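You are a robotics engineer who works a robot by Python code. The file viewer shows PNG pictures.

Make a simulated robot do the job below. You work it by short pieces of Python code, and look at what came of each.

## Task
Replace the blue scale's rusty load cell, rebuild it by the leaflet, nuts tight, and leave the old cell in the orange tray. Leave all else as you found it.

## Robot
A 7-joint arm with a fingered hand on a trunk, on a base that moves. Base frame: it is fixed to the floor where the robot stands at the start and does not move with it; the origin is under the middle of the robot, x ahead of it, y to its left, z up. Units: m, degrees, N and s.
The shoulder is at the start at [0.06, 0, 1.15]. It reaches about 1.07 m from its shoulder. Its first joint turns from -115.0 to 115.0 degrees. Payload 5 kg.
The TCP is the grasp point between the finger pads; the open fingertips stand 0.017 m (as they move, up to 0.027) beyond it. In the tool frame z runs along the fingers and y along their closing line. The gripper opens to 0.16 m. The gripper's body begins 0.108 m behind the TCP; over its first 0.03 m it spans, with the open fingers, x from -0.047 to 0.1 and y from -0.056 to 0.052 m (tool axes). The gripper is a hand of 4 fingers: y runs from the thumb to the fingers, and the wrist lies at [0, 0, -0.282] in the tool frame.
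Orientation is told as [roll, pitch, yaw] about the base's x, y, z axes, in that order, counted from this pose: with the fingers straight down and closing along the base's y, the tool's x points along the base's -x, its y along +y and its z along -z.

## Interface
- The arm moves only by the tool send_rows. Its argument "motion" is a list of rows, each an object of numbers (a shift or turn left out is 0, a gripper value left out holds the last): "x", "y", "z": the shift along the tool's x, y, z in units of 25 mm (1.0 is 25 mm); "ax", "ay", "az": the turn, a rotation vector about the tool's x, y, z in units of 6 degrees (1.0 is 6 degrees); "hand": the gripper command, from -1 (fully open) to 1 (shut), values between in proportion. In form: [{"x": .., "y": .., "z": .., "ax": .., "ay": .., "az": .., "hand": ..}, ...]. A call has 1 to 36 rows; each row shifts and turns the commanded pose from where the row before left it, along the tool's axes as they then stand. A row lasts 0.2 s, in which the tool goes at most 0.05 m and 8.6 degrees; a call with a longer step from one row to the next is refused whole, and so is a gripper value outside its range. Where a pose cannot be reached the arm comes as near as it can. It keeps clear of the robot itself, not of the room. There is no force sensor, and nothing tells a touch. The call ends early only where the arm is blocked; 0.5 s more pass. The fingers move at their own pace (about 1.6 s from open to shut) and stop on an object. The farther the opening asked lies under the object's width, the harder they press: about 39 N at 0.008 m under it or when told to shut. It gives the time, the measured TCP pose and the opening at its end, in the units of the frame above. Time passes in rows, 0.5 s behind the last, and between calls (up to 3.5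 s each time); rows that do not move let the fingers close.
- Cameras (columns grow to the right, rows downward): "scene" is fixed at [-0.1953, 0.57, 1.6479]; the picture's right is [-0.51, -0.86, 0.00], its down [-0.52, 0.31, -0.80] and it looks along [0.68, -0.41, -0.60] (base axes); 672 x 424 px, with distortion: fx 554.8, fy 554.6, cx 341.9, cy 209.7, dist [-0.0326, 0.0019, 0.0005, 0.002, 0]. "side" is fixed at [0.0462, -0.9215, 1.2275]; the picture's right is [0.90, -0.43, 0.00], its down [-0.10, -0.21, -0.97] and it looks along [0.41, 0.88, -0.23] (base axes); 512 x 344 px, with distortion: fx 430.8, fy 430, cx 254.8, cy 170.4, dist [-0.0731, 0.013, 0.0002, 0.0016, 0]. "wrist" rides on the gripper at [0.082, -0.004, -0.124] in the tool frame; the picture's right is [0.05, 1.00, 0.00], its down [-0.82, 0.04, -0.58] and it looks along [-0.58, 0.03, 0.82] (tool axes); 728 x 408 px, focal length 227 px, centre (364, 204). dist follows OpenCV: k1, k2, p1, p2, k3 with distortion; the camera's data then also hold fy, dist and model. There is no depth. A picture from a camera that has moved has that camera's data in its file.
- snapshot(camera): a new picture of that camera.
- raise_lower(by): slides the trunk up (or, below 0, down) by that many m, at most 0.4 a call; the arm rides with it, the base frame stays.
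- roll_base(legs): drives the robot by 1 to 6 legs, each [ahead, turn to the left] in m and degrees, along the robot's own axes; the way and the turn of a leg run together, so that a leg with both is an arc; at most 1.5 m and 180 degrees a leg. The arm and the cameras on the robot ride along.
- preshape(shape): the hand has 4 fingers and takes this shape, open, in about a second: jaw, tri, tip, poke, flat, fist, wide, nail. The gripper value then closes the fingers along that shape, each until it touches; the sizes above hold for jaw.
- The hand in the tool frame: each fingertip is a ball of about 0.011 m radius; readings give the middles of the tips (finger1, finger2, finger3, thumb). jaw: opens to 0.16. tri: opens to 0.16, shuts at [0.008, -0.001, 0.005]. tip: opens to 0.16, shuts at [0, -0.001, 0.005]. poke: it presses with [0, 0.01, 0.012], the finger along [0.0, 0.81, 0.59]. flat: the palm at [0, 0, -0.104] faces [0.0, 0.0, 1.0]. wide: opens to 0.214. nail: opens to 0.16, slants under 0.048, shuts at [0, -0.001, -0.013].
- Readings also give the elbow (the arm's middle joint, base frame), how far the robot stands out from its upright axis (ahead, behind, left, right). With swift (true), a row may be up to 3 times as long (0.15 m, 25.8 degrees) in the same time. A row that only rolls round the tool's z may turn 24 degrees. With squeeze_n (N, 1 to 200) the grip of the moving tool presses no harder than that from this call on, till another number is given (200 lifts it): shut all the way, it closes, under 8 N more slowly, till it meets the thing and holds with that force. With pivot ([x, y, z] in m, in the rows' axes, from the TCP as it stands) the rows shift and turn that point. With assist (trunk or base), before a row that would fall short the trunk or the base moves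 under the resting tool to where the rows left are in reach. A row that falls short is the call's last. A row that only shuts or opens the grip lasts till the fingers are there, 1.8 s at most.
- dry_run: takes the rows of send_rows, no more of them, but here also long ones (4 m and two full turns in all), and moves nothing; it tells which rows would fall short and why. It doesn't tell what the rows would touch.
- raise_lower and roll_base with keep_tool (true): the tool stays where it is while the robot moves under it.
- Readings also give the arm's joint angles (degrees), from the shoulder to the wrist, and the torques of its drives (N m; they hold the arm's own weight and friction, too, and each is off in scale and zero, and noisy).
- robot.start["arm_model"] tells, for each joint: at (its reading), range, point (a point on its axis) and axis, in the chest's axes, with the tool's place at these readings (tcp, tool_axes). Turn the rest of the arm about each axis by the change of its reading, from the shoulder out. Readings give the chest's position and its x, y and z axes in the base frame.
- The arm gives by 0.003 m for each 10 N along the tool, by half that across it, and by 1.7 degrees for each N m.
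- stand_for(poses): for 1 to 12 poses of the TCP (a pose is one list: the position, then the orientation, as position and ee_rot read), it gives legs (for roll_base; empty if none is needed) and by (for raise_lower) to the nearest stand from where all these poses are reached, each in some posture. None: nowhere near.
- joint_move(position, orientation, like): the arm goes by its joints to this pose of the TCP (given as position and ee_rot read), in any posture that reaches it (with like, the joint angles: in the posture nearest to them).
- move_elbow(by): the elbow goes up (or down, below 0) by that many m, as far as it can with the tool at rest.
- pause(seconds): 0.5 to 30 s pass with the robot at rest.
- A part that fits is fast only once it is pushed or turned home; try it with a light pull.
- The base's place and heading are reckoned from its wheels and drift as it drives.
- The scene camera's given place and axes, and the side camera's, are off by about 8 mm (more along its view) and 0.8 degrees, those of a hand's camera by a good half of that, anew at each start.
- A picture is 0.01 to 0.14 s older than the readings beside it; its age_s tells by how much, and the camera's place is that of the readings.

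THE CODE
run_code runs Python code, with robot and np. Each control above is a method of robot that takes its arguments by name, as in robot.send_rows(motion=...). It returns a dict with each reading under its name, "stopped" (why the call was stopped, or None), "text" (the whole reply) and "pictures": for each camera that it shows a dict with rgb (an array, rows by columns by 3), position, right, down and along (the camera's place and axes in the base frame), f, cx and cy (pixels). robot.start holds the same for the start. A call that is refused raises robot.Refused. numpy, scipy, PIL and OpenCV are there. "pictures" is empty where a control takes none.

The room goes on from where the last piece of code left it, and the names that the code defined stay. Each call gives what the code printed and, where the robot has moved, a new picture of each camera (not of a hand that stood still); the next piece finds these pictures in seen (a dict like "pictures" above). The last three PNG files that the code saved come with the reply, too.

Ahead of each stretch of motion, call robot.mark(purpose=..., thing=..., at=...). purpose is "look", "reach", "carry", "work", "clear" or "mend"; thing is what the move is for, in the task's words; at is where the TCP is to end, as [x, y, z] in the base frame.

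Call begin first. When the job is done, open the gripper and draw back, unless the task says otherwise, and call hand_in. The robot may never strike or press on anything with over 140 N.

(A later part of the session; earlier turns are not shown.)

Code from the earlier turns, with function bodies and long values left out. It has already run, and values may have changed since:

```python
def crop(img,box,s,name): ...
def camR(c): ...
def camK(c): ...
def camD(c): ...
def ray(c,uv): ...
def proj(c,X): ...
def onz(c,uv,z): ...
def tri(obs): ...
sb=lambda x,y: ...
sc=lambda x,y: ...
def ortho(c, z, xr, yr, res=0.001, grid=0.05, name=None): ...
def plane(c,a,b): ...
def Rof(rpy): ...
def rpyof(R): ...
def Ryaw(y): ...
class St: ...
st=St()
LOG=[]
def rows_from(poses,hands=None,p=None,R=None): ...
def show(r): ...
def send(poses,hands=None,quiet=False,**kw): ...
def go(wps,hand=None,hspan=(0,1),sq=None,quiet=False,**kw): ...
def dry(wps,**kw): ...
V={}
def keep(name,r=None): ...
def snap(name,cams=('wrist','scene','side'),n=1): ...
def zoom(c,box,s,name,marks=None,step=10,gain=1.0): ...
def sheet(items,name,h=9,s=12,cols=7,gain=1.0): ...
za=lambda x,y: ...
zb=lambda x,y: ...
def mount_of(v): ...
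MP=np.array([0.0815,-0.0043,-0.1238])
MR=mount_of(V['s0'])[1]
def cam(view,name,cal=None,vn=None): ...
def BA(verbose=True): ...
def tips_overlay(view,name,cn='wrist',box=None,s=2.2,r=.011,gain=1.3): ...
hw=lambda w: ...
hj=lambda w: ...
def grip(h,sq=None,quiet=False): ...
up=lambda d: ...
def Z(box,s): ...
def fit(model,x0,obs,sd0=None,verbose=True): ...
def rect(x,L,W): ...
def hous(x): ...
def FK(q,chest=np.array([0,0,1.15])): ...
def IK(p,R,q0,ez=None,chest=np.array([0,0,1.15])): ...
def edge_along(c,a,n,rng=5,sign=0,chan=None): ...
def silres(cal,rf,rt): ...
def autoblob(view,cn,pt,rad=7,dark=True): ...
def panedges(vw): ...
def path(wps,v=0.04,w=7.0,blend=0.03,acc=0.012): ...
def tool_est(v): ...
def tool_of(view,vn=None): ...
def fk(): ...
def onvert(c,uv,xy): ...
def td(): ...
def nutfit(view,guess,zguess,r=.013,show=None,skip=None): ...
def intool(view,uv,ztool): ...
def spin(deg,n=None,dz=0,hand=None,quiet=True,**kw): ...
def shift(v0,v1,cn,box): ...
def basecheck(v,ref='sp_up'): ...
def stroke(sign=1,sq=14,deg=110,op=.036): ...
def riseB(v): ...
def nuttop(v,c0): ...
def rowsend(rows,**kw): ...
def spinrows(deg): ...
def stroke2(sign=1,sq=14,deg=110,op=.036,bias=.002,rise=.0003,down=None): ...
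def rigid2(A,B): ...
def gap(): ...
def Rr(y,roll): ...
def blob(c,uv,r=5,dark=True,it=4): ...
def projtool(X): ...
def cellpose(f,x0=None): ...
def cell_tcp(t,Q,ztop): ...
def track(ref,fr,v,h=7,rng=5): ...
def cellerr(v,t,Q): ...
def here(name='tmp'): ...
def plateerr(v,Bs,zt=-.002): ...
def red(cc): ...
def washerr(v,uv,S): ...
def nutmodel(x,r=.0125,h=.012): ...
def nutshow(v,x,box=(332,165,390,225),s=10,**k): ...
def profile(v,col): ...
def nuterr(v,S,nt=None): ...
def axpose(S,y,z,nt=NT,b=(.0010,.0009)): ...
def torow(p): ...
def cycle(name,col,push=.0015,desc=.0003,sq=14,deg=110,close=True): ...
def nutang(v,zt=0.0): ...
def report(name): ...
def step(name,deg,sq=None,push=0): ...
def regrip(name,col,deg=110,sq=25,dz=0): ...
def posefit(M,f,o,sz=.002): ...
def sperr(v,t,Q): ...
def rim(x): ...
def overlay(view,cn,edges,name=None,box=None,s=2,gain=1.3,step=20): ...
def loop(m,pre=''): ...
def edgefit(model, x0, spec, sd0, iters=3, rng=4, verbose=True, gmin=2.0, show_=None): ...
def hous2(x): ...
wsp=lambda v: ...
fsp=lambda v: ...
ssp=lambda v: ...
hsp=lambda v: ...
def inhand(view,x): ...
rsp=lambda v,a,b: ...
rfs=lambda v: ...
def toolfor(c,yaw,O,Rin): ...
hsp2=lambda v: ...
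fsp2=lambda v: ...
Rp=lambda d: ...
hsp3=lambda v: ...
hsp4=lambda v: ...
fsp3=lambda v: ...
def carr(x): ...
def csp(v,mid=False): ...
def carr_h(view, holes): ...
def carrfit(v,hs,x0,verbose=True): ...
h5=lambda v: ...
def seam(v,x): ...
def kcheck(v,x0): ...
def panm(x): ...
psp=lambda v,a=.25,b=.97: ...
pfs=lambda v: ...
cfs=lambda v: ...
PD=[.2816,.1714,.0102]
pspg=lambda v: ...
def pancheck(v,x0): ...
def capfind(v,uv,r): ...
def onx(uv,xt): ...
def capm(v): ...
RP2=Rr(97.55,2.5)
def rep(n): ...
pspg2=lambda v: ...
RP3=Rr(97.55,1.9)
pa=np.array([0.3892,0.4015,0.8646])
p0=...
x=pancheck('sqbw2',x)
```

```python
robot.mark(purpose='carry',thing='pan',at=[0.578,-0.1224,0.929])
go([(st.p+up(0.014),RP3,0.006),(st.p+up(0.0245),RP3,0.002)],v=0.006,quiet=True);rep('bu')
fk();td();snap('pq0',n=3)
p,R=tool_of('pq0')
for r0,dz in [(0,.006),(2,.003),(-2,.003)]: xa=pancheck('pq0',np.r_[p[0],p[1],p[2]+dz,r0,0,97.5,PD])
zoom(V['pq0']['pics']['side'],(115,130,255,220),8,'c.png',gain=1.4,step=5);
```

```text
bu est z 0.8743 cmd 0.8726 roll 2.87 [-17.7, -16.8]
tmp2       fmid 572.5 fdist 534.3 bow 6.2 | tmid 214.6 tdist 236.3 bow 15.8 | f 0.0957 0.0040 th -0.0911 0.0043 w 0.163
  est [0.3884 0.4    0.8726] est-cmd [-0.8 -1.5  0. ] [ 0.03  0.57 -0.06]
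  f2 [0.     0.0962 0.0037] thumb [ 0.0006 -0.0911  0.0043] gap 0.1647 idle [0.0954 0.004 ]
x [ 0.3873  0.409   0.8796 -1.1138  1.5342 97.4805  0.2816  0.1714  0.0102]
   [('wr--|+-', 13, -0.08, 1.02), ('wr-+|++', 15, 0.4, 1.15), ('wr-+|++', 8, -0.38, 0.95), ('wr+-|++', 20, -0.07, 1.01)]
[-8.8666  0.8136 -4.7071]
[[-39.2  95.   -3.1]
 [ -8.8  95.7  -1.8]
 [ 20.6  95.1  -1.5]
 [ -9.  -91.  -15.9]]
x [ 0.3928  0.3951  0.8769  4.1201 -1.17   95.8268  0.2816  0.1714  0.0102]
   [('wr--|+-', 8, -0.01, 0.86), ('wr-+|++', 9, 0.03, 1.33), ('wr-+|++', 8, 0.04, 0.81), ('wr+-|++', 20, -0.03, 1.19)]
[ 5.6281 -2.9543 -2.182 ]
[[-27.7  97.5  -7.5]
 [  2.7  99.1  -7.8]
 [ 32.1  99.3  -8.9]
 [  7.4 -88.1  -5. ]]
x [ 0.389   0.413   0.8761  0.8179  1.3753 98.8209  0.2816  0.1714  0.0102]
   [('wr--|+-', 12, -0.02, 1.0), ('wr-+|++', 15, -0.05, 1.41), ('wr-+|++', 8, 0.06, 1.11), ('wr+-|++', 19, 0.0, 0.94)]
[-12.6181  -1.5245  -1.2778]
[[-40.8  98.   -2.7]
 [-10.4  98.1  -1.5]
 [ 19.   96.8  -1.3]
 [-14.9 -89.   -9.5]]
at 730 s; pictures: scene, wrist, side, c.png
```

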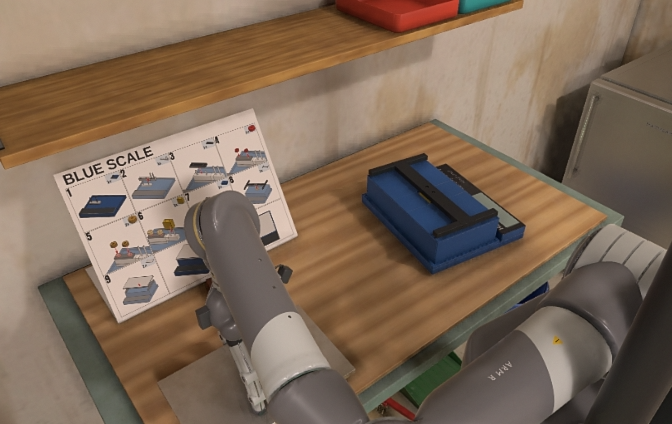

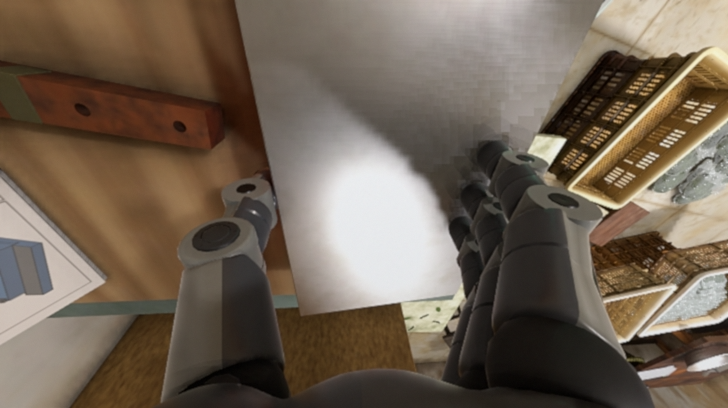

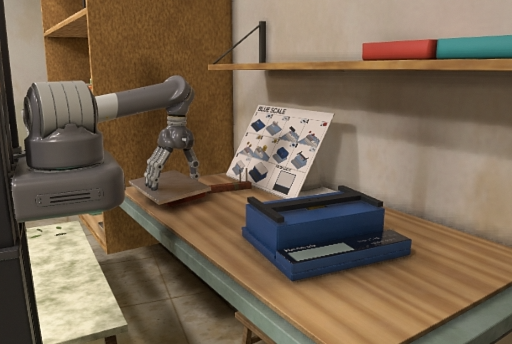

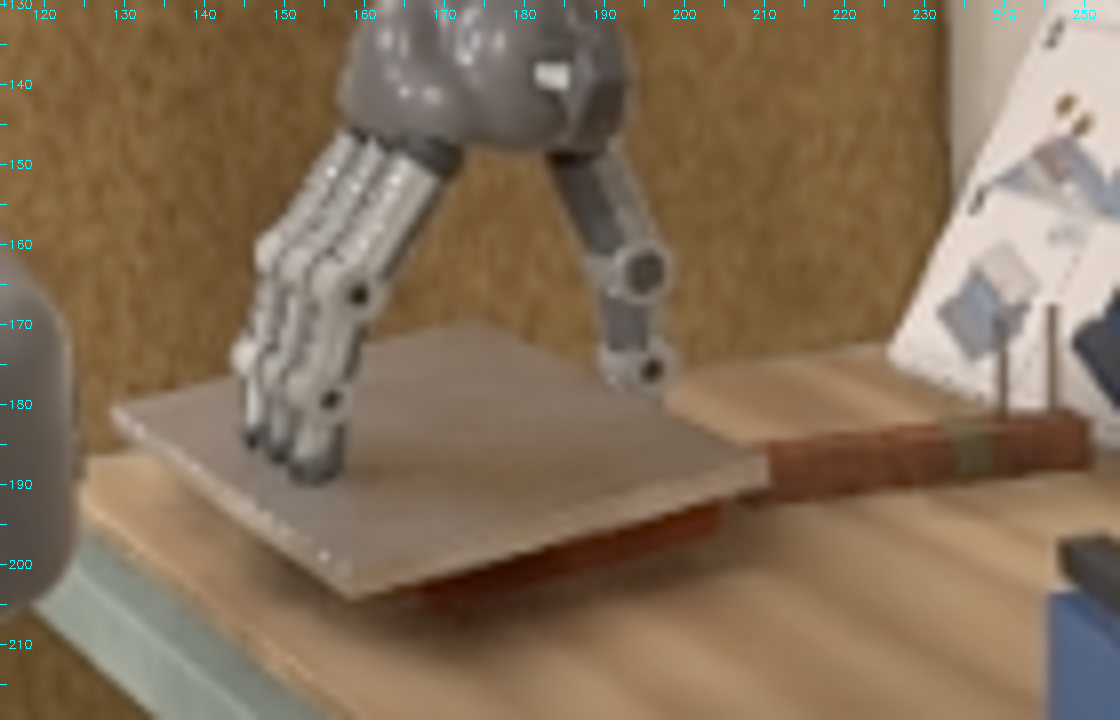

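```python
snap('pq1',n=4);print(V['pq1']['tips'],V['pq1']['r']['clock'],tool_of('pq1')[0],rpyof(tool_of('pq1')[1]))
zoom(V['pq1']['pics']['side'],(115,130,255,220),8,'c.png',gain=1.4,step=5)
zoom(V['pq1']['pics']['scene'],(130,270,390,424),5,'b.png',gain=1.3)
obs=[('--','pq1','side',(210.5,186.0)),('b--','pq1','side',(210.6,189.5)),('-+','pq1','side',(158.3,200.8)),('b-+','pq1','side',(158.3,204.3)),('++','pq1','side',(128.3,180.8)),('+-','pq1','side',(174,169.5)),('+-','pq1','wrist',(299.8,315.5)),('+-','pq1','scene',(158.5,383.0)),('-+','pq1','scene',(355,370.5))]
XQ=fit(panm,np.r_[.362,.398,.871,-5,0,97.5,PD],obs,sd0=np.array([.02,.02,.02,10,10,10,1e-5,1e-5,1e-5]))
overlay('pq1','wrist',loop(panm(XQ)),'a.png');
```

```text
[[ 0.0304  0.0954  0.004 ]
 [ 0.      0.0962  0.0037]
 [-0.0294  0.0955  0.0043]
 [ 0.0006 -0.0911  0.0043]] 729.4 [0.389  0.4003 0.8749] [ 3.0349 -0.2382 97.5224]
x [ 0.3605  0.3983  0.8706 -5.5785  1.2818 97.1869  0.2816  0.1714  0.0102] 
sd [0.0003 0.0004 0.0004 0.3021 0.17   0.1151 0.     0.     0.    ] 
res [-0.1  0.8  0.3  0.5 -1.1  0.3 -0.5  0.1  0.1  1.5  0.9  1.7 -0.6  1.1 -0.7  1.   1.3 -1.3]
at 730 s; pictures: c.png, b.png, a.png
```

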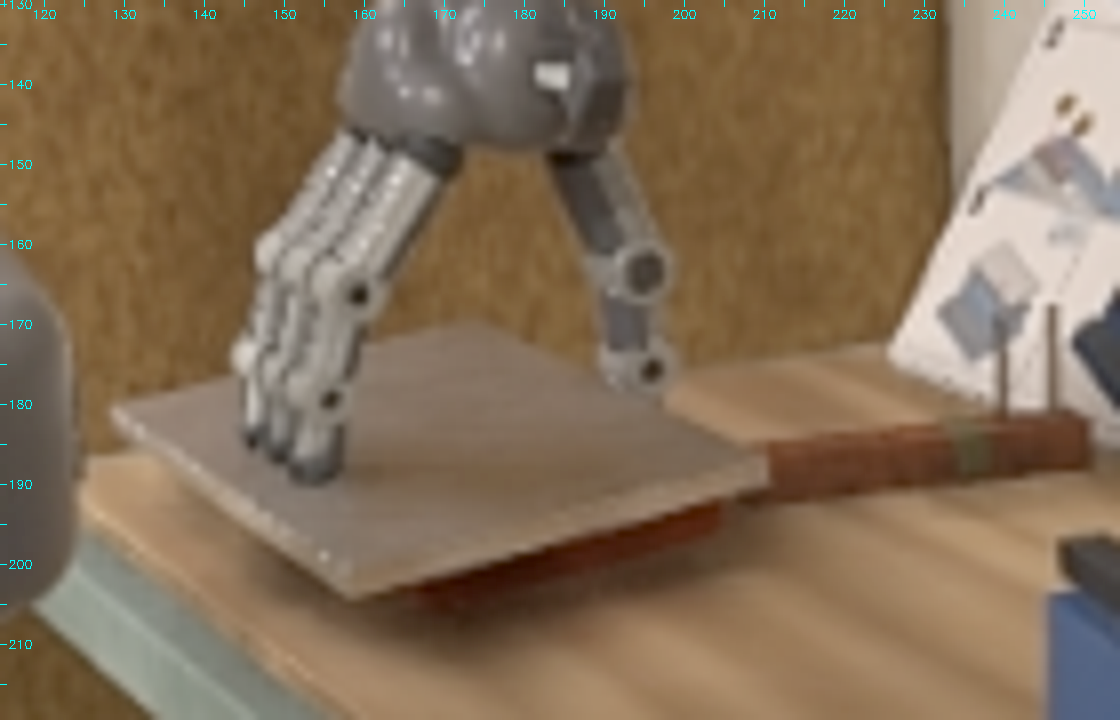

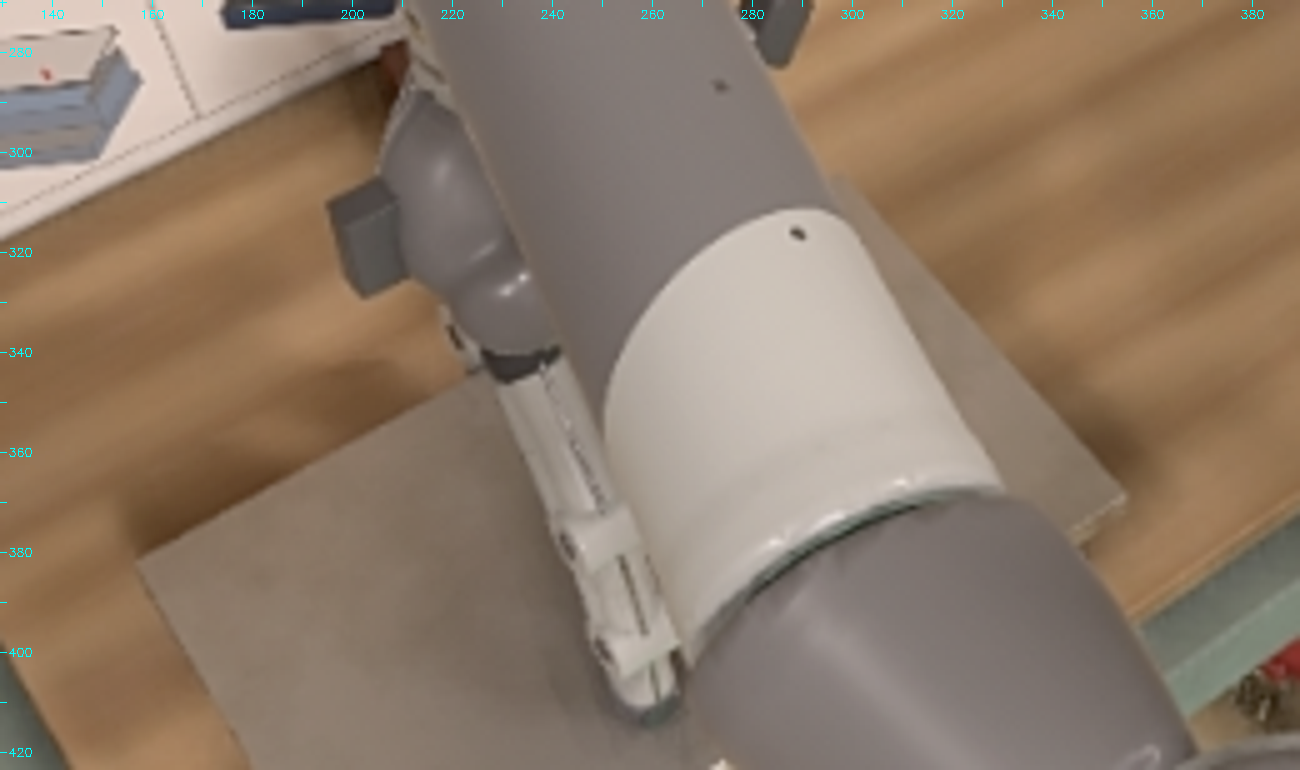

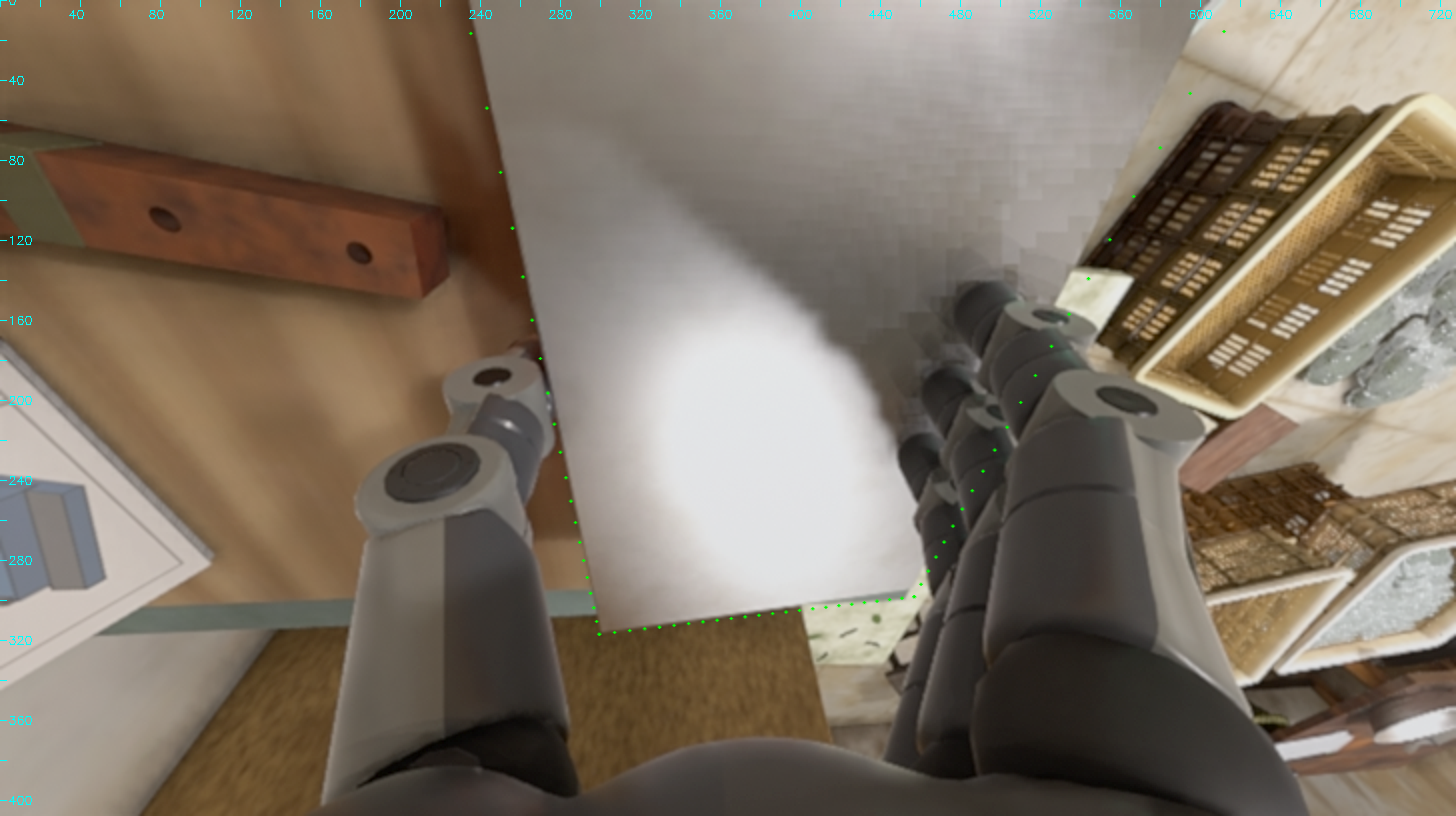

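```python
robot.mark(purpose='mend',thing='pan',at=[0.365,0.399,0.885])
p0=st.p.copy()
send([(p0+np.array([.003,.0004,.002]),RP3),(p0+np.array([.006,.0008,.004]),RP3),(p0+np.array([.004,.0006,.009]),RP3),(p0+np.array([-.006,-.0008,.013]),RP3),(p0+np.array([-.016,-.002,.014]),RP3),(p0+np.array([-.021,-.0027,.014]),RP3)],[hw(.155),hw(.18),hw(.20),hw(.205),hw(.205),hw(.205)],quiet=True,squeeze_n=200)
fk();td();snap('pq2',n=3)
xq=edgefit(panm,np.r_[.363,.398,.8688,0,0,97.3,PD],psp('pq2',.2),[.01,.005,.005,2,1,2,1e-5,1e-5,1e-5],iters=5,rng=8,gmin=1.)
overlay('pq2','wrist',loop(panm(xq)),'a.png');zoom(V['pq2']['pics']['side'],(115,130,255,220),8,'c.png',gain=1.4,step=5);
```

```text
est [0.3666 0.3959 0.8853] est-cmd [-1.6 -2.9 -1.3] [ 0.11  0.01 -0.03]
  f2 [-0.0009  0.1139 -0.0088] thumb [ 0.     -0.1149 -0.0121] gap 0.2062 idle [ 0.1141 -0.0087]
x [ 0.3599  0.4054  0.8711 -1.6205  1.5427 96.9573  0.2816  0.1714  0.0102]
   [('wr--|+-', 25, -0.01, 1.05), ('wr-+|++', 25, -0.01, 1.39), ('wr+-|++', 20, -0.02, 1.18)]
at 732 s; pictures: scene, wrist, side, a.png, c.png
```

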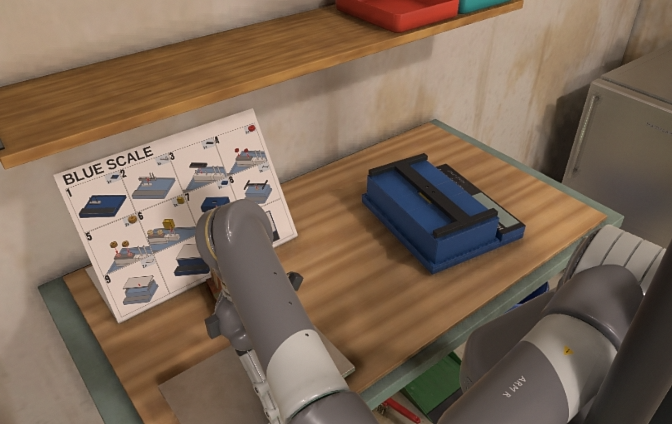

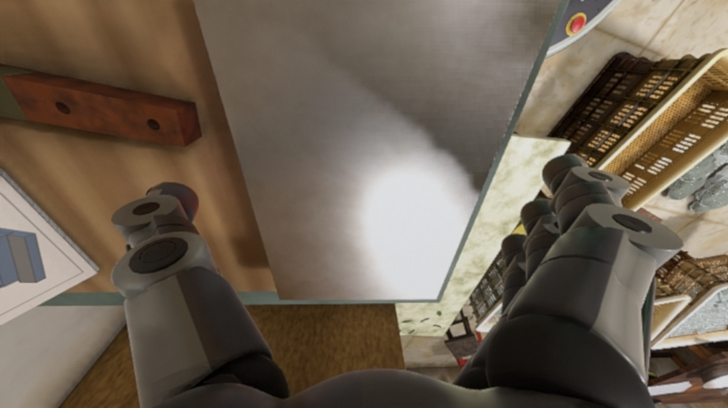

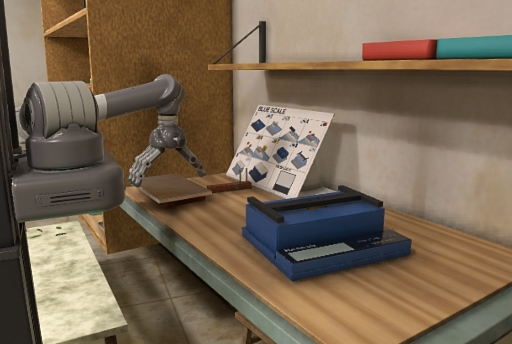

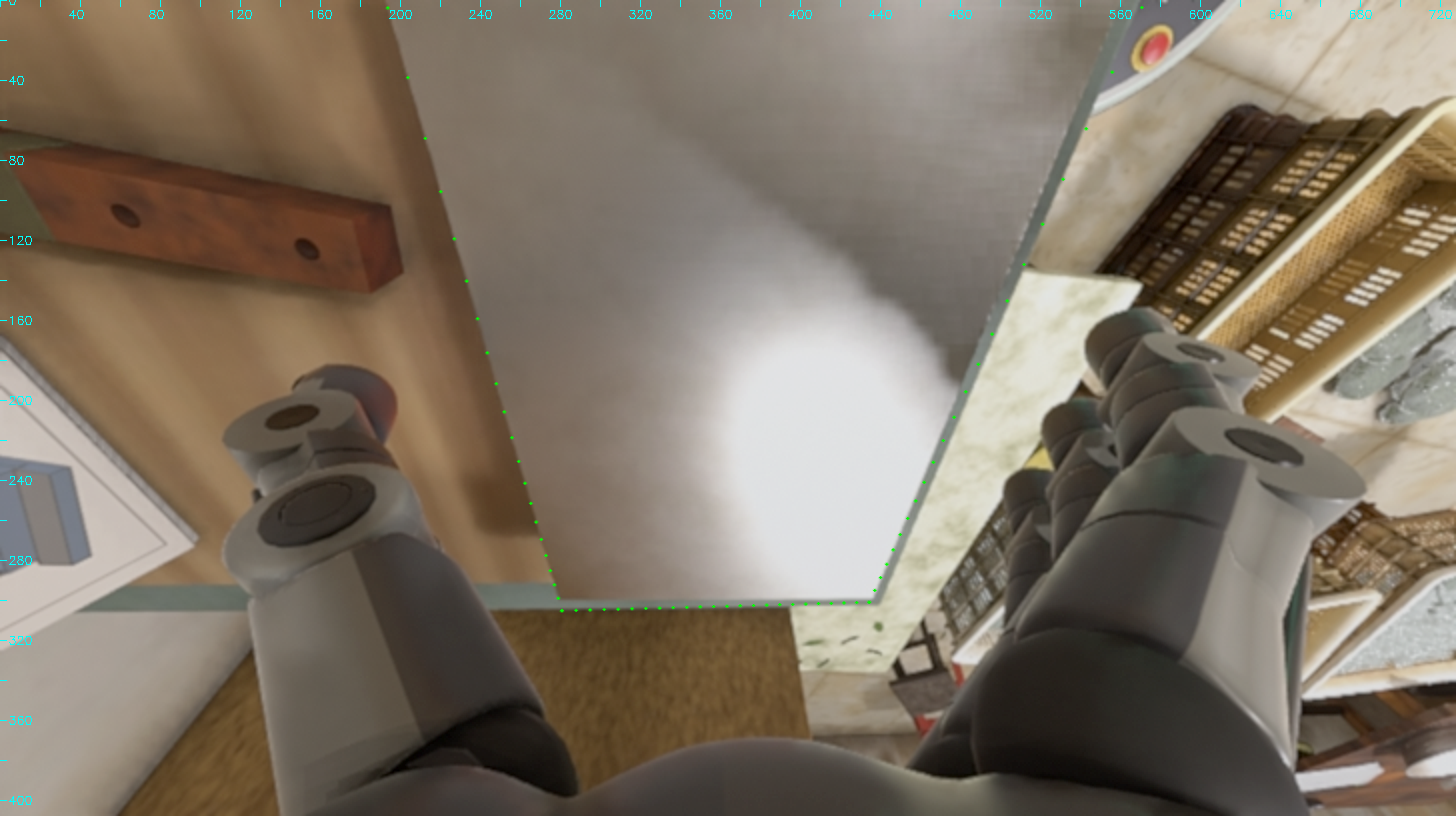

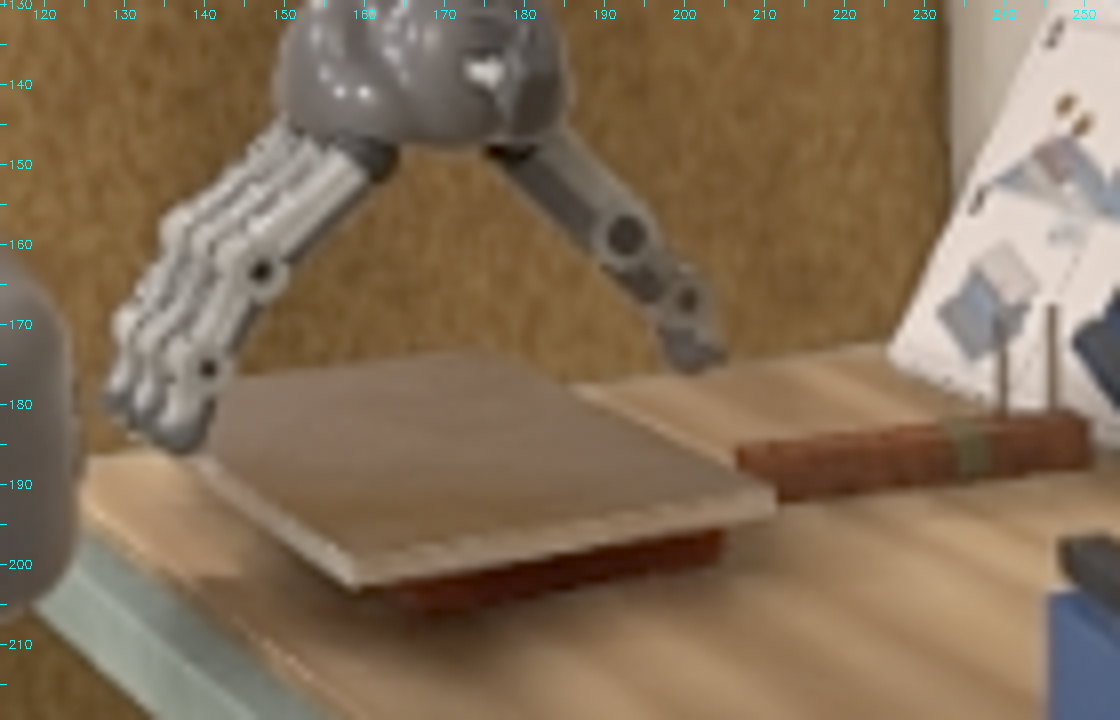

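```python
xq=edgefit(panm,np.r_[.363,.398,.8688,0,0,97.3,PD],psp('pq2',.2),[.01,.005,.005,1,.5,2,1e-5,1e-5,1e-5],iters=5,rng=3,gmin=1.)
obs=[('--','pq2','side',(211.4,190.6)),('b--','pq2','side',(211.4,194)),('-+','pq2','side',(159,199.3)),('b-+','pq2','side',(159,202.8)),('+-','pq2','wrist',(279.3,299.2)),('++','pq2','wrist',(435.5,299.5))]
print(fit(panm,np.r_[.363,.398,.8688,0,0,97.3,PD],obs,sd0=np.array([.02,.02,.002,1,1,10,1e-5,1e-5,1e-5])))
overlay('pq2','wrist',loop(panm(xq)),'a.png');
```

```text
x [ 0.3636  0.3982  0.8686  0.1841  0.268  97.6267  0.2816  0.1714  0.0102]
   [('wr--|+-', 25, -0.02, 0.2), ('wr-+|++', 25, 0.01, 0.14), ('wr+-|++', 20, -0.0, 0.1)]
x [ 0.3638  0.3996  0.8682  0.5049  0.4209 97.7395  0.2816  0.1714  0.0102] 
sd [0.0004 0.0009 0.0005 0.2031 0.145  0.1483 0.     0.     0.    ] 
res [ 0.5  0.2  0.5 -0.  -0.4 -0.  -0.3 -0.1  0.1  0.1 -0.  -0.1]
[ 0.3638  0.3996  0.8682  0.5049  0.4209 97.7395  0.2816  0.1714  0.0102]
at 732 s; pictures: a.png
```

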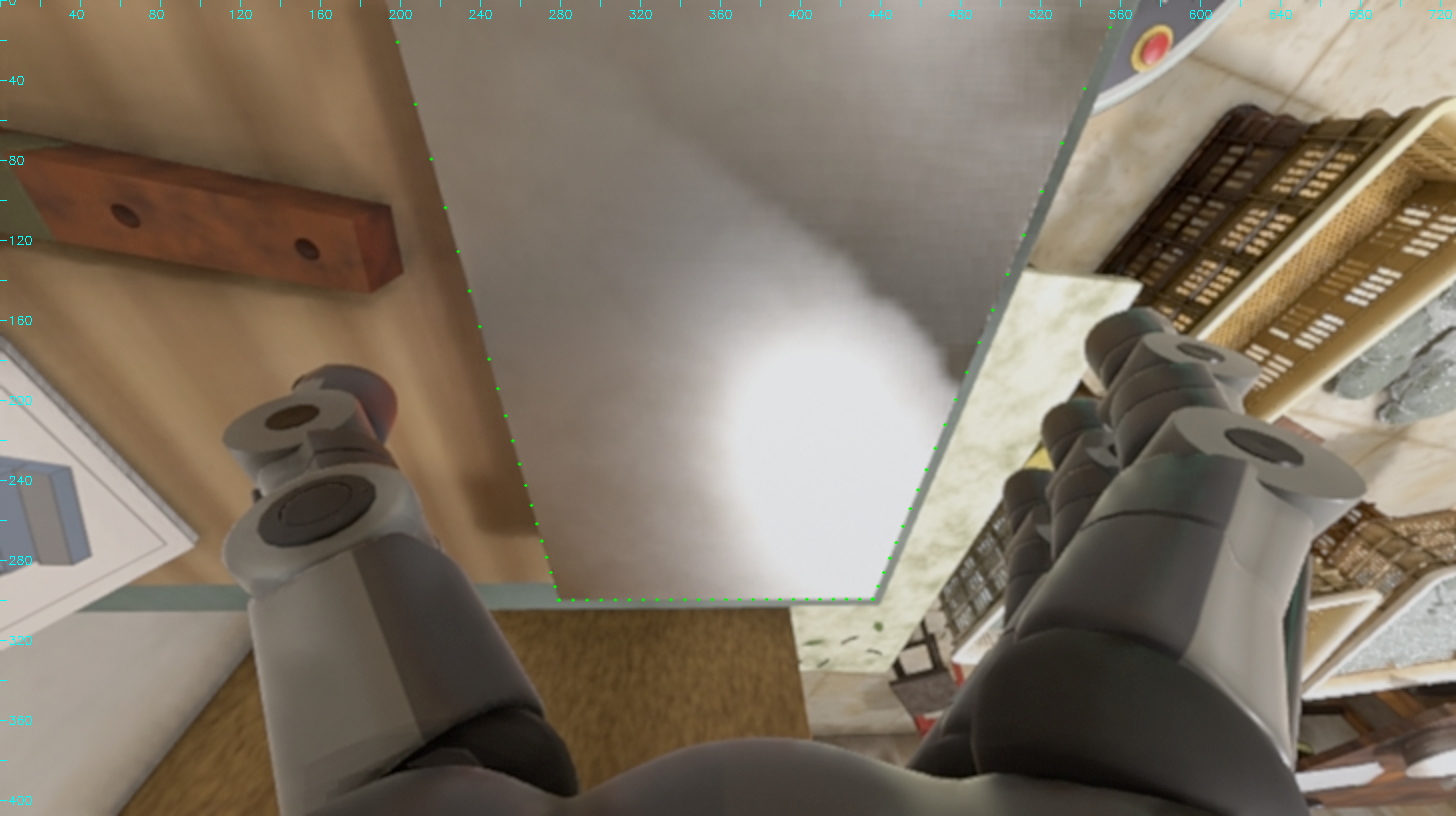

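```python
robot.mark(purpose='reach',thing='pan',at=[0.364,0.398,0.863])
RP4=Rr(97.65,1.0)
go([((0.3652,0.4003,0.8658),RP4)],hand=hw(0.188),hspan=(.3,1),v=0.008,quiet=True)
fk();td();snap('pq3',('wrist',),n=3)
x=pancheck('pq3',xq);x=pancheck('pq3',x)
```

```text
est [0.3657 0.3957 0.8775] est-cmd [ 0.5 -4.6 11.7] [-0.17  0.76 -0.13]
  f2 [-0.0001  0.1083 -0.0073] thumb [ 0.0001 -0.1081 -0.0064] gap 0.1938 idle [ 0.1087 -0.0064]
x [ 0.3623  0.3994  0.8689 -1.3789  0.2025 97.5942  0.2816  0.1714  0.0102]
   [('wr--|+-', 13, 0.0, 0.09), ('wr-+|++', 15, 0.06, 0.24), ('wr-+|++', 8, -0.06, 0.05), ('wr+-|++', 20, 0.11, 0.57)]
[-4.0293  2.6275  8.5229]
[[ -34.1  105.2   20.6]
 [  -3.8  104.7   21.6]
 [  25.4  104.3   19.4]
 [  -4.4 -111.4    8.8]]
x [ 0.3623  0.3994  0.8689 -1.3839  0.2064 97.5966  0.2816  0.1714  0.0102]
   [('wr--|+-', 13, 0.01, 0.08), ('wr-+|++', 15, 0.06, 0.24), ('wr-+|++', 8, -0.06, 0.05), ('wr+-|++', 20, 0.11, 0.57)]
[-4.0534  2.6356  8.527 ]
[[ -34.1  105.2   20.6]
 [  -3.8  104.6   21.6]
 [  25.4  104.3   19.4]
 [  -4.4 -111.4    8.8]]
at 732 s; pictures: scene, wrist, side
```

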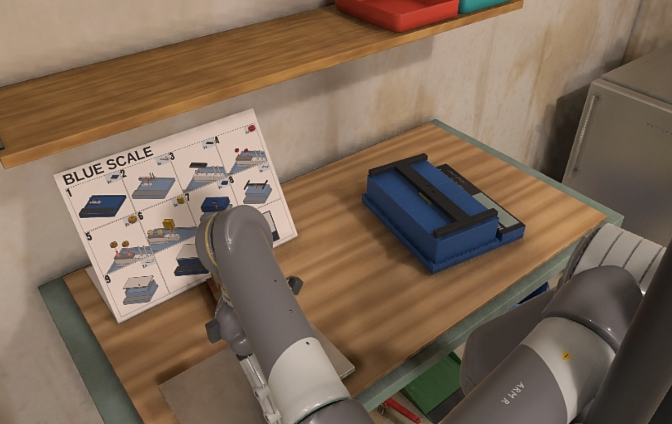

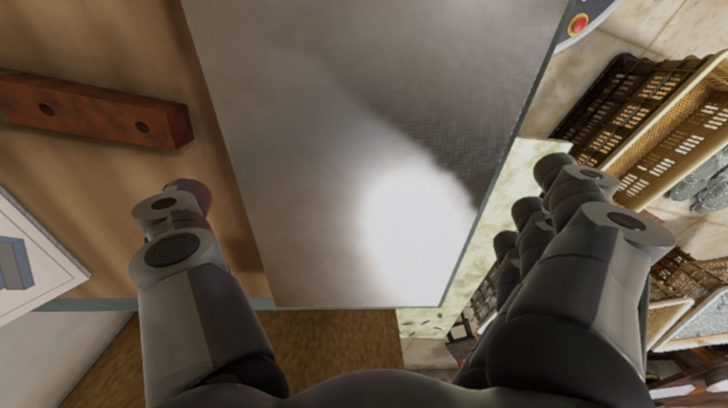

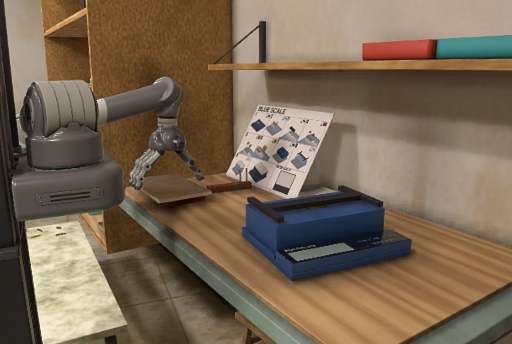

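```python
print(st.last['text']);print(LOG[-2]['text'][:900])
r=robot.snapshot(camera='side');print(r['text'][:900])
zoom(r['pictures']['side'],(100,110,255,220),8,'c.png',gain=1.4,step=5);
```

```text
clock: 732.4
position: [0.3651, 0.3951, 0.8767]
ee_rot: [1.8, 0.1, 97.4]
gripper_width: 0.1958
shape: wide
fingertips: [[0.0302, 0.1087, -0.0064], [-0.0001, 0.1083, -0.0073], [-0.0293, 0.1079, -0.005], [0.0001, -0.1081, -0.0064]]
joint angles: [-106.6, 102.7, -99.7, 111.0, 49.3, 133.0, 121.0]
joint torques: [1.2, -18.92, -19.38, 1.18, 0.06, -0.05, 0.03]
elbow: [-0.0083, 0.3727, 1.0726]
out of reach, approached as far as the arm can: row 2 (row 2: the arm would meet the robot's body; short by 0.007 m and 0.0 degrees)
joints allow a turn about the tool's z of: [10.0, 0.0]
trunk travel left (down, up): [-0.759, 0.231]
robot x, y, heading: [0.0043, -0.0, -0.1]
stands out: [0.49, 0.302, 0.469, 0.345]
chest position: [0.0007, -0.0004, 1.1529]
chest axes: [[1.0, 0.0, 0.0], [0.0, 1.0, -0.0003], [0.0, 0.0003, 1.0]]
clock: 731.6
position: [0.3666, 0.3958, 0.8852]
ee_rot: [1.9, -0.1, 97.4]
gripper_width: 0.2056
shape: wide
fingertips: [[0.0299, 0.1141, -0.0087], [-0.0009, 0.1139, -0.0088], [-0.0294, 0.1125, -0.0089], [0.0, -0.1149, -0.0121]]
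joint angles: [-106.5, 99.7, -98.9, 110.9, 48.6, 130.3, 122.1]
joint torques: [1.25, -19.34, -19.29, 0.86, -0.08, 0.0, -0.11]
elbow: [-0.0112, 0.3756, 1.0926]
joints allow a turn about the tool's z of: [30.0, 0.0]
trunk travel left (down, up): [-0.759, 0.231]
robot x, y, heading: [0.0043, -0.0, -0.1]
stands out: [0.499, 0.302, 0.469, 0.345]
chest position: [-0.0003, -0.0002, 1.1504]
chest axes: [[1.0, 0.0, 0.0], [0.0, 1.0, -0.0003], [0.0, 0.0003, 1.0]]
taken
at 732 s; pictures: c.png
```

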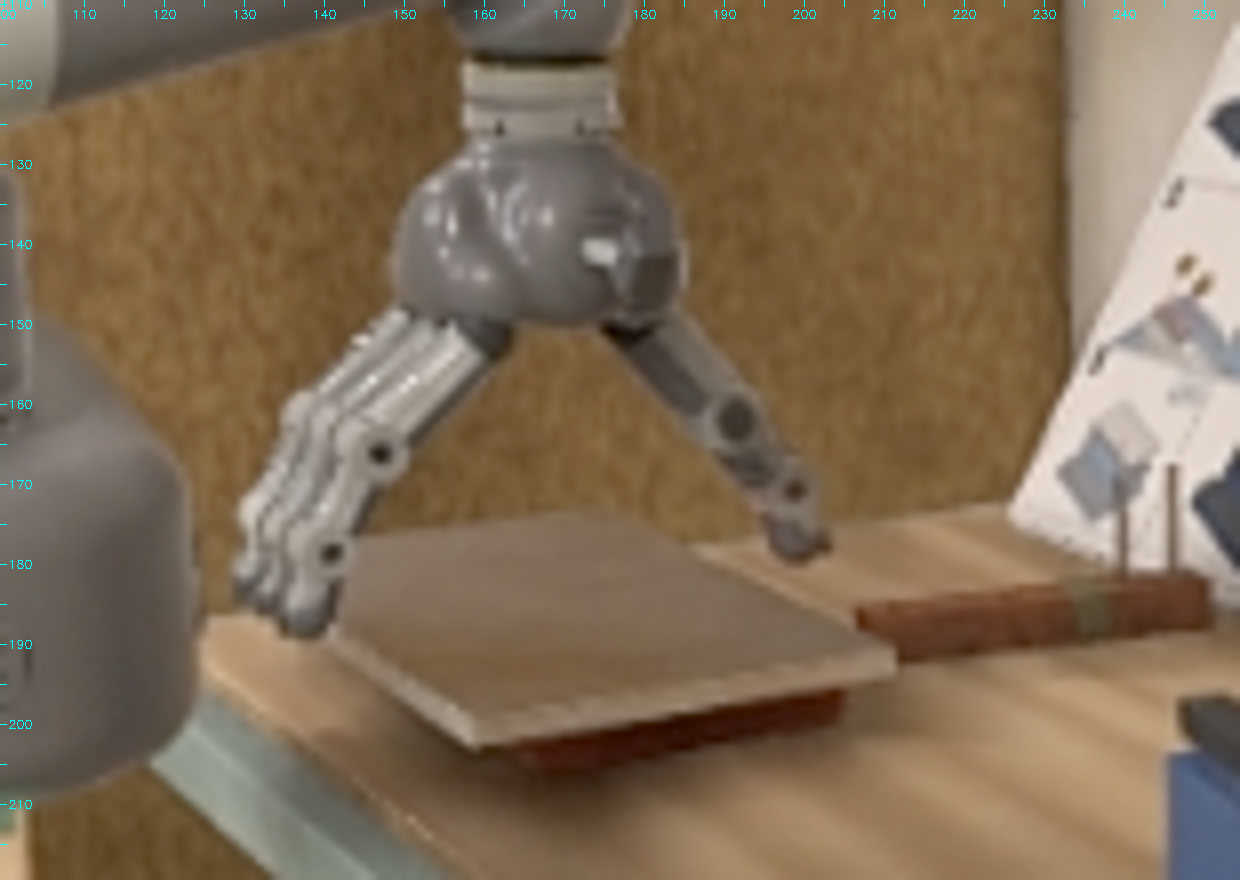

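```python
r=robot.snapshot(camera='wrist');c=r['pictures']['wrist'];Rc=np.array([c['right'],c['down'],c['along']]);Rt=Rc.T@MR;pt=c['position']-Rt@MP;print(pt,rpyof(Rt))
print(robot.dry_run(motion=[dict(z=.3),dict(z=.3)])['text'])
```

```text
[0.3656 0.3961 0.8769] [ 1.767  -0.0526 97.3883]
would fall short: row 2 (row 2: the arm would meet the robot's body; short by 0.006 m and 0.0 degrees; another posture of the arm reaches the last pose; with assist the robot looks for a place from which the rows are in reach)
fingertips at the last pose, as now bent (base frame): [[0.262, 0.353, 0.871], [0.259, 0.383, 0.871], [0.255, 0.413, 0.87], [0.473, 0.412, 0.865]]
at 732 s; pictures: scene, wrist, side
```

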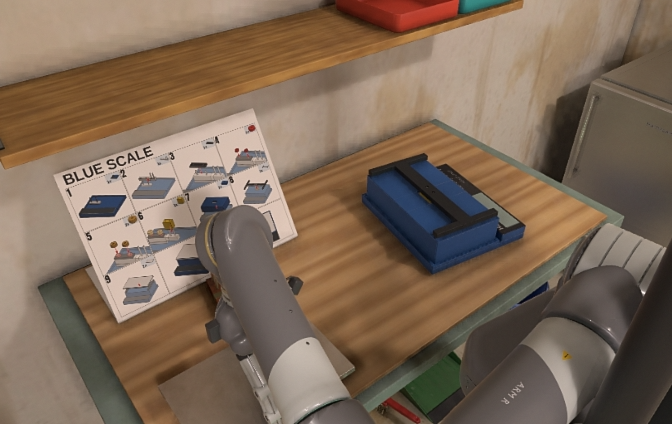

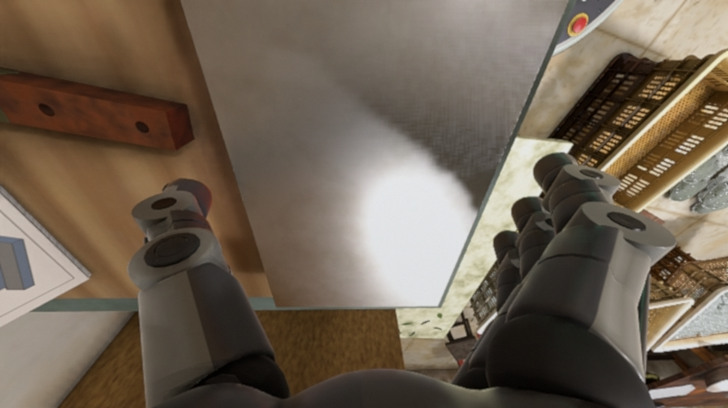

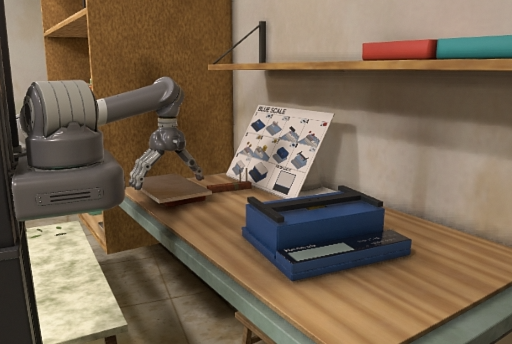

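```python
robot.mark(purpose='reach',thing='pan',at=[0.364,0.398,0.863])
r=robot.move_elbow(by=0.09);st.last=r;LOG.append(r);print(r['text'])
here('tmp');pe,Re=tool_of('tmp');st.p=pe+np.array([.001,.0015,.0015]);st.R=Re.copy();st.hand=hw(0.195)
wp=[((0.3648,0.3998,0.8655),RP4)]
dry(wp,v=0.006)
```

```text
clock: 732.8
position: [0.3655, 0.3955, 0.8767]
ee_rot: [1.8, 0.1, 97.4]
gripper_width: 0.1963
shape: wide
fingertips: [[0.0302, 0.1081, -0.006], [-0.0002, 0.1091, -0.0067], [-0.0297, 0.1089, -0.0064], [0.0004, -0.1114, -0.0083]]
joint angles: [-106.5, 102.7, -99.7, 110.9, 49.3, 133.1, 121.1]
joint torques: [0.85, -19.41, -19.36, 1.44, -0.07, -0.05, -0.16]
elbow: [-0.0121, 0.3735, 1.0724]
out of reach, approached as far as the arm can: row 1
trunk travel left (down, up): [-0.759, 0.231]
robot x, y, heading: [0.0043, -0.0, -0.1]
stands out: [0.493, 0.302, 0.469, 0.345]
chest position: [0.0007, -0.0004, 1.1529]
chest axes: [[1.0, 0.0, 0.0], [0.0, 1.0, -0.0003], [0.0, 0.0003, 1.0]]
3 would fall short: row 2, 3 (row 2: the arm would meet the robot's body; short by 0.004 m and 0.0 degrees; another posture of the arm reaches the last pose; with assist the robot looks for a place from which the rows are in reach)
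fingertips at the last pose, as now bent (base frame): [[0.261, 0.355, 0.87], [0.256, 0.385, 0.871], [0.253, 0.415, 0.871], [0.474, 0.415, 0.87]]
at 733 s; pictures: scene, wrist, side
```

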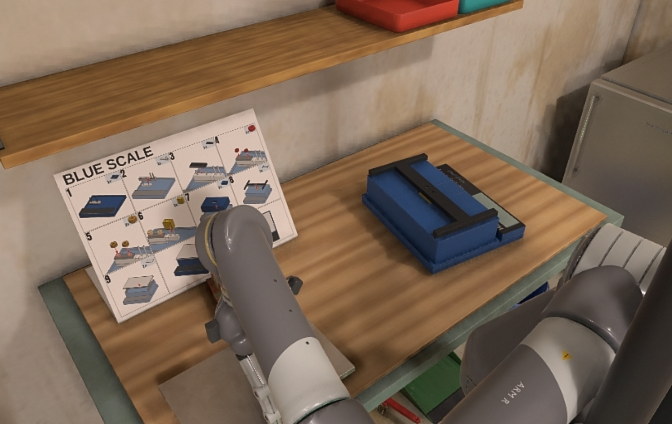

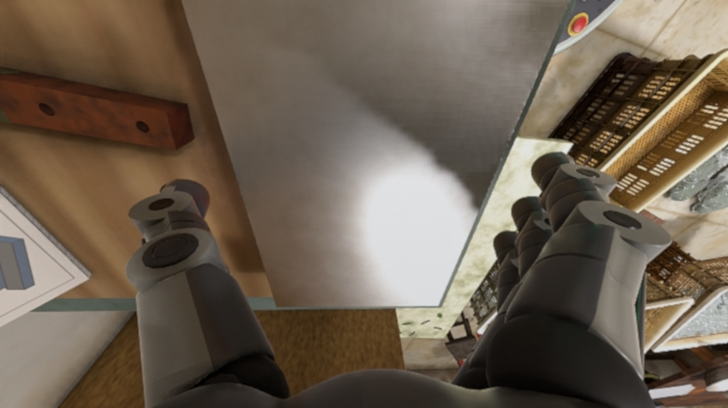

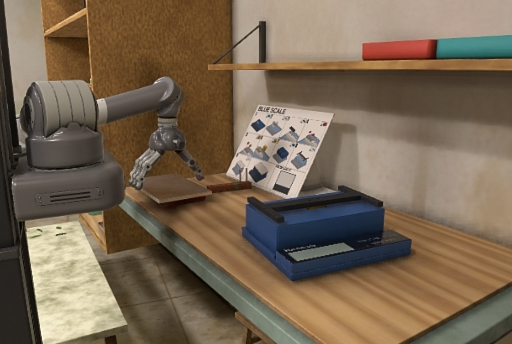

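```python
D=cam('pq3','side') if 'side' in V['pq3']['pics'] else cam('pq2','side');S=cam('pq2','scene')
for uv in [(122,203),(100,211),(20,220)]:
    o,d=ray(D,uv);print([ (o+d*(yy-o[1])/d[1]).round(3) for yy in (-.12,0,.12)])
print([onz(S,uv,z).round(3) for uv in [(462,345),(463,380),(500,313)] for z in (1.0,)])
print(onz(S,(480,312),.828),onz(S,(420,356),.828))
```

```text
[array([ 0.148, -0.12 ,  0.983]), array([0.163, 0.   , 0.947]), array([0.179, 0.12 , 0.911])]
[array([ 0.107, -0.12 ,  0.973]), array([0.116, 0.   , 0.936]), array([0.125, 0.12 , 0.898])]
[array([-0.03 , -0.12 ,  0.976]), array([-0.041,  0.   ,  0.939]), array([-0.052,  0.12 ,  0.901])]
[array([0.167, 0.146, 1.   ]), array([0.119, 0.185, 1.   ]), array([0.185, 0.054, 1.   ])]
[ 0.3069 -0.0498  0.828 ] [0.2819 0.1172 0.828 ]
at 733 s; pictures: none, as the robot has not moved
```

```python
r=robot.raise_lower(by=-0.06,keep_tool=True);st.last=r;LOG.append(r);print(r['text'])
here('tmp');pe,Re=tool_of('tmp');print(pe,rpyof(Re));st.p=pe+np.array([.001,.0015,.0015]);st.R=Re.copy()
dry([((0.3648,0.3998,0.8655),RP4),((0.3648,0.3998,0.852),RP4),((0.3648,0.3998,0.96),RP4),((0.45,0.2,0.975),Rr(55,1)),((0.578,-0.1224,0.975),Rr(-2,1)),((0.578,-0.1224,0.92),Rr(-2,1))],v=0.04)
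```

```text
clock: 734.3
position: [0.3651, 0.3953, 0.8766]
ee_rot: [1.6, 0.1, 97.4]
gripper_width: 0.1959
shape: wide
fingertips: [[0.0302, 0.1081, -0.006], [-0.0002, 0.1091, -0.0067], [-0.0302, 0.1077, -0.0053], [0.0004, -0.1114, -0.0083]]
joint angles: [-106.1, 95.3, -102.7, 110.4, 41.1, 133.4, 119.5]
joint torques: [0.79, -19.38, -19.46, 0.57, -0.05, -0.13, -0.01]
elbow: [-0.0081, 0.3833, 1.0644]
trunk travel left (down, up): [-0.699, 0.291]
robot x, y, heading: [0.0043, -0.0, -0.1]
stands out: [0.493, 0.302, 0.472, 0.345]
chest position: [-0.0001, -0.0, 1.0928]
chest axes: [[1.0, 0.0, -0.0001], [0.0, 1.0, -0.0004], [0.0001, 0.0004, 1.0]]
[0.3653 0.3958 0.8769] [ 1.6228  0.0032 97.4759]
23 every row is in reach
fingertips at the last pose, as now bent (base frame): [[0.552, -0.014, 0.927], [0.582, -0.014, 0.927], [0.612, -0.016, 0.927], [0.575, -0.234, 0.925]]
at 734 s; pictures: scene, wrist, side
```

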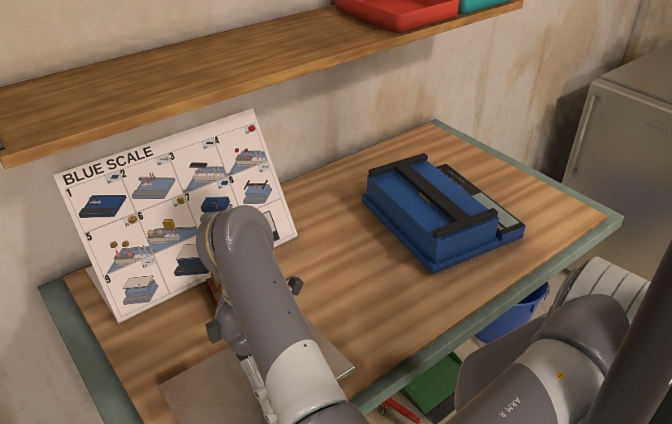

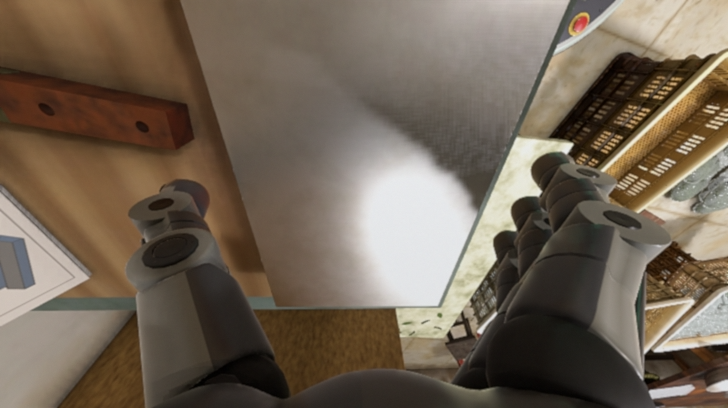

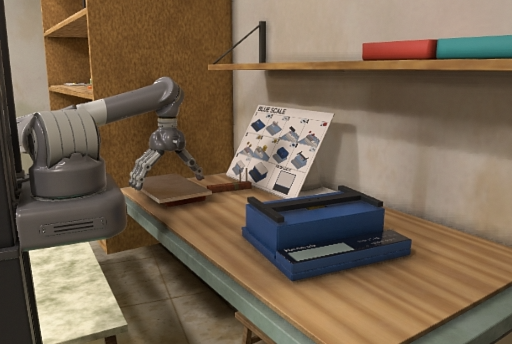

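```python
_send=send
def send(poses,hands=None,quiet=False,**kw):
    r=_send(poses,hands,quiet=quiet,**kw)
    if 'out of reach' in r['text']: print(r['text']);raise RuntimeError('fell short')
    return r
robot.mark(purpose='reach',thing='pan',at=[0.364,0.398,0.863])
go([((0.3648,0.3998,0.8655),RP4)],hand=hw(0.188),v=0.006,quiet=True)
fk();td();snap('pq4',('wrist',),n=3)
pspg=lambda v:[(v,'wrist','--','+-',.12,.38,15),(v,'wrist','-+','++',.12,.33,15),(v,'wrist','-+','++',.8,.97,8),(v,'wrist','+-','++',.05,.95,20)]
x=pancheck('pq4',xq);overlay('pq4','wrist',loop(panm(x)),'a.png');
```

```text
est [0.3641 0.3992 0.8648] est-cmd [-0.7 -0.6 -0.7] [ 0.1  -0.   -0.12]
  f2 [-0.0002  0.1009 -0.0005] thumb [ 0.0001 -0.1018 -0.0024] gap 0.1801 idle [ 0.1024 -0.001 ]
x [ 0.3636  0.3975  0.869  -0.2588  0.1293 97.4597  0.2816  0.1714  0.0102]
   [('wr--|+-', 11, 0.02, 0.08), ('wr-+|++', 13, -0.08, 0.71), ('wr-+|++', 8, -0.01, 0.03), ('wr+-|++', 20, -0.04, 0.19)]
[ 1.4604  1.1452 -4.2488]
[[ -28.4  101.3   -1.2]
 [   1.6   99.8   -1.6]
 [  31.9  101.3   -0.1]
 [   1.4 -102.9   -4.1]]
at 735 s; pictures: scene, wrist, side, a.png
```

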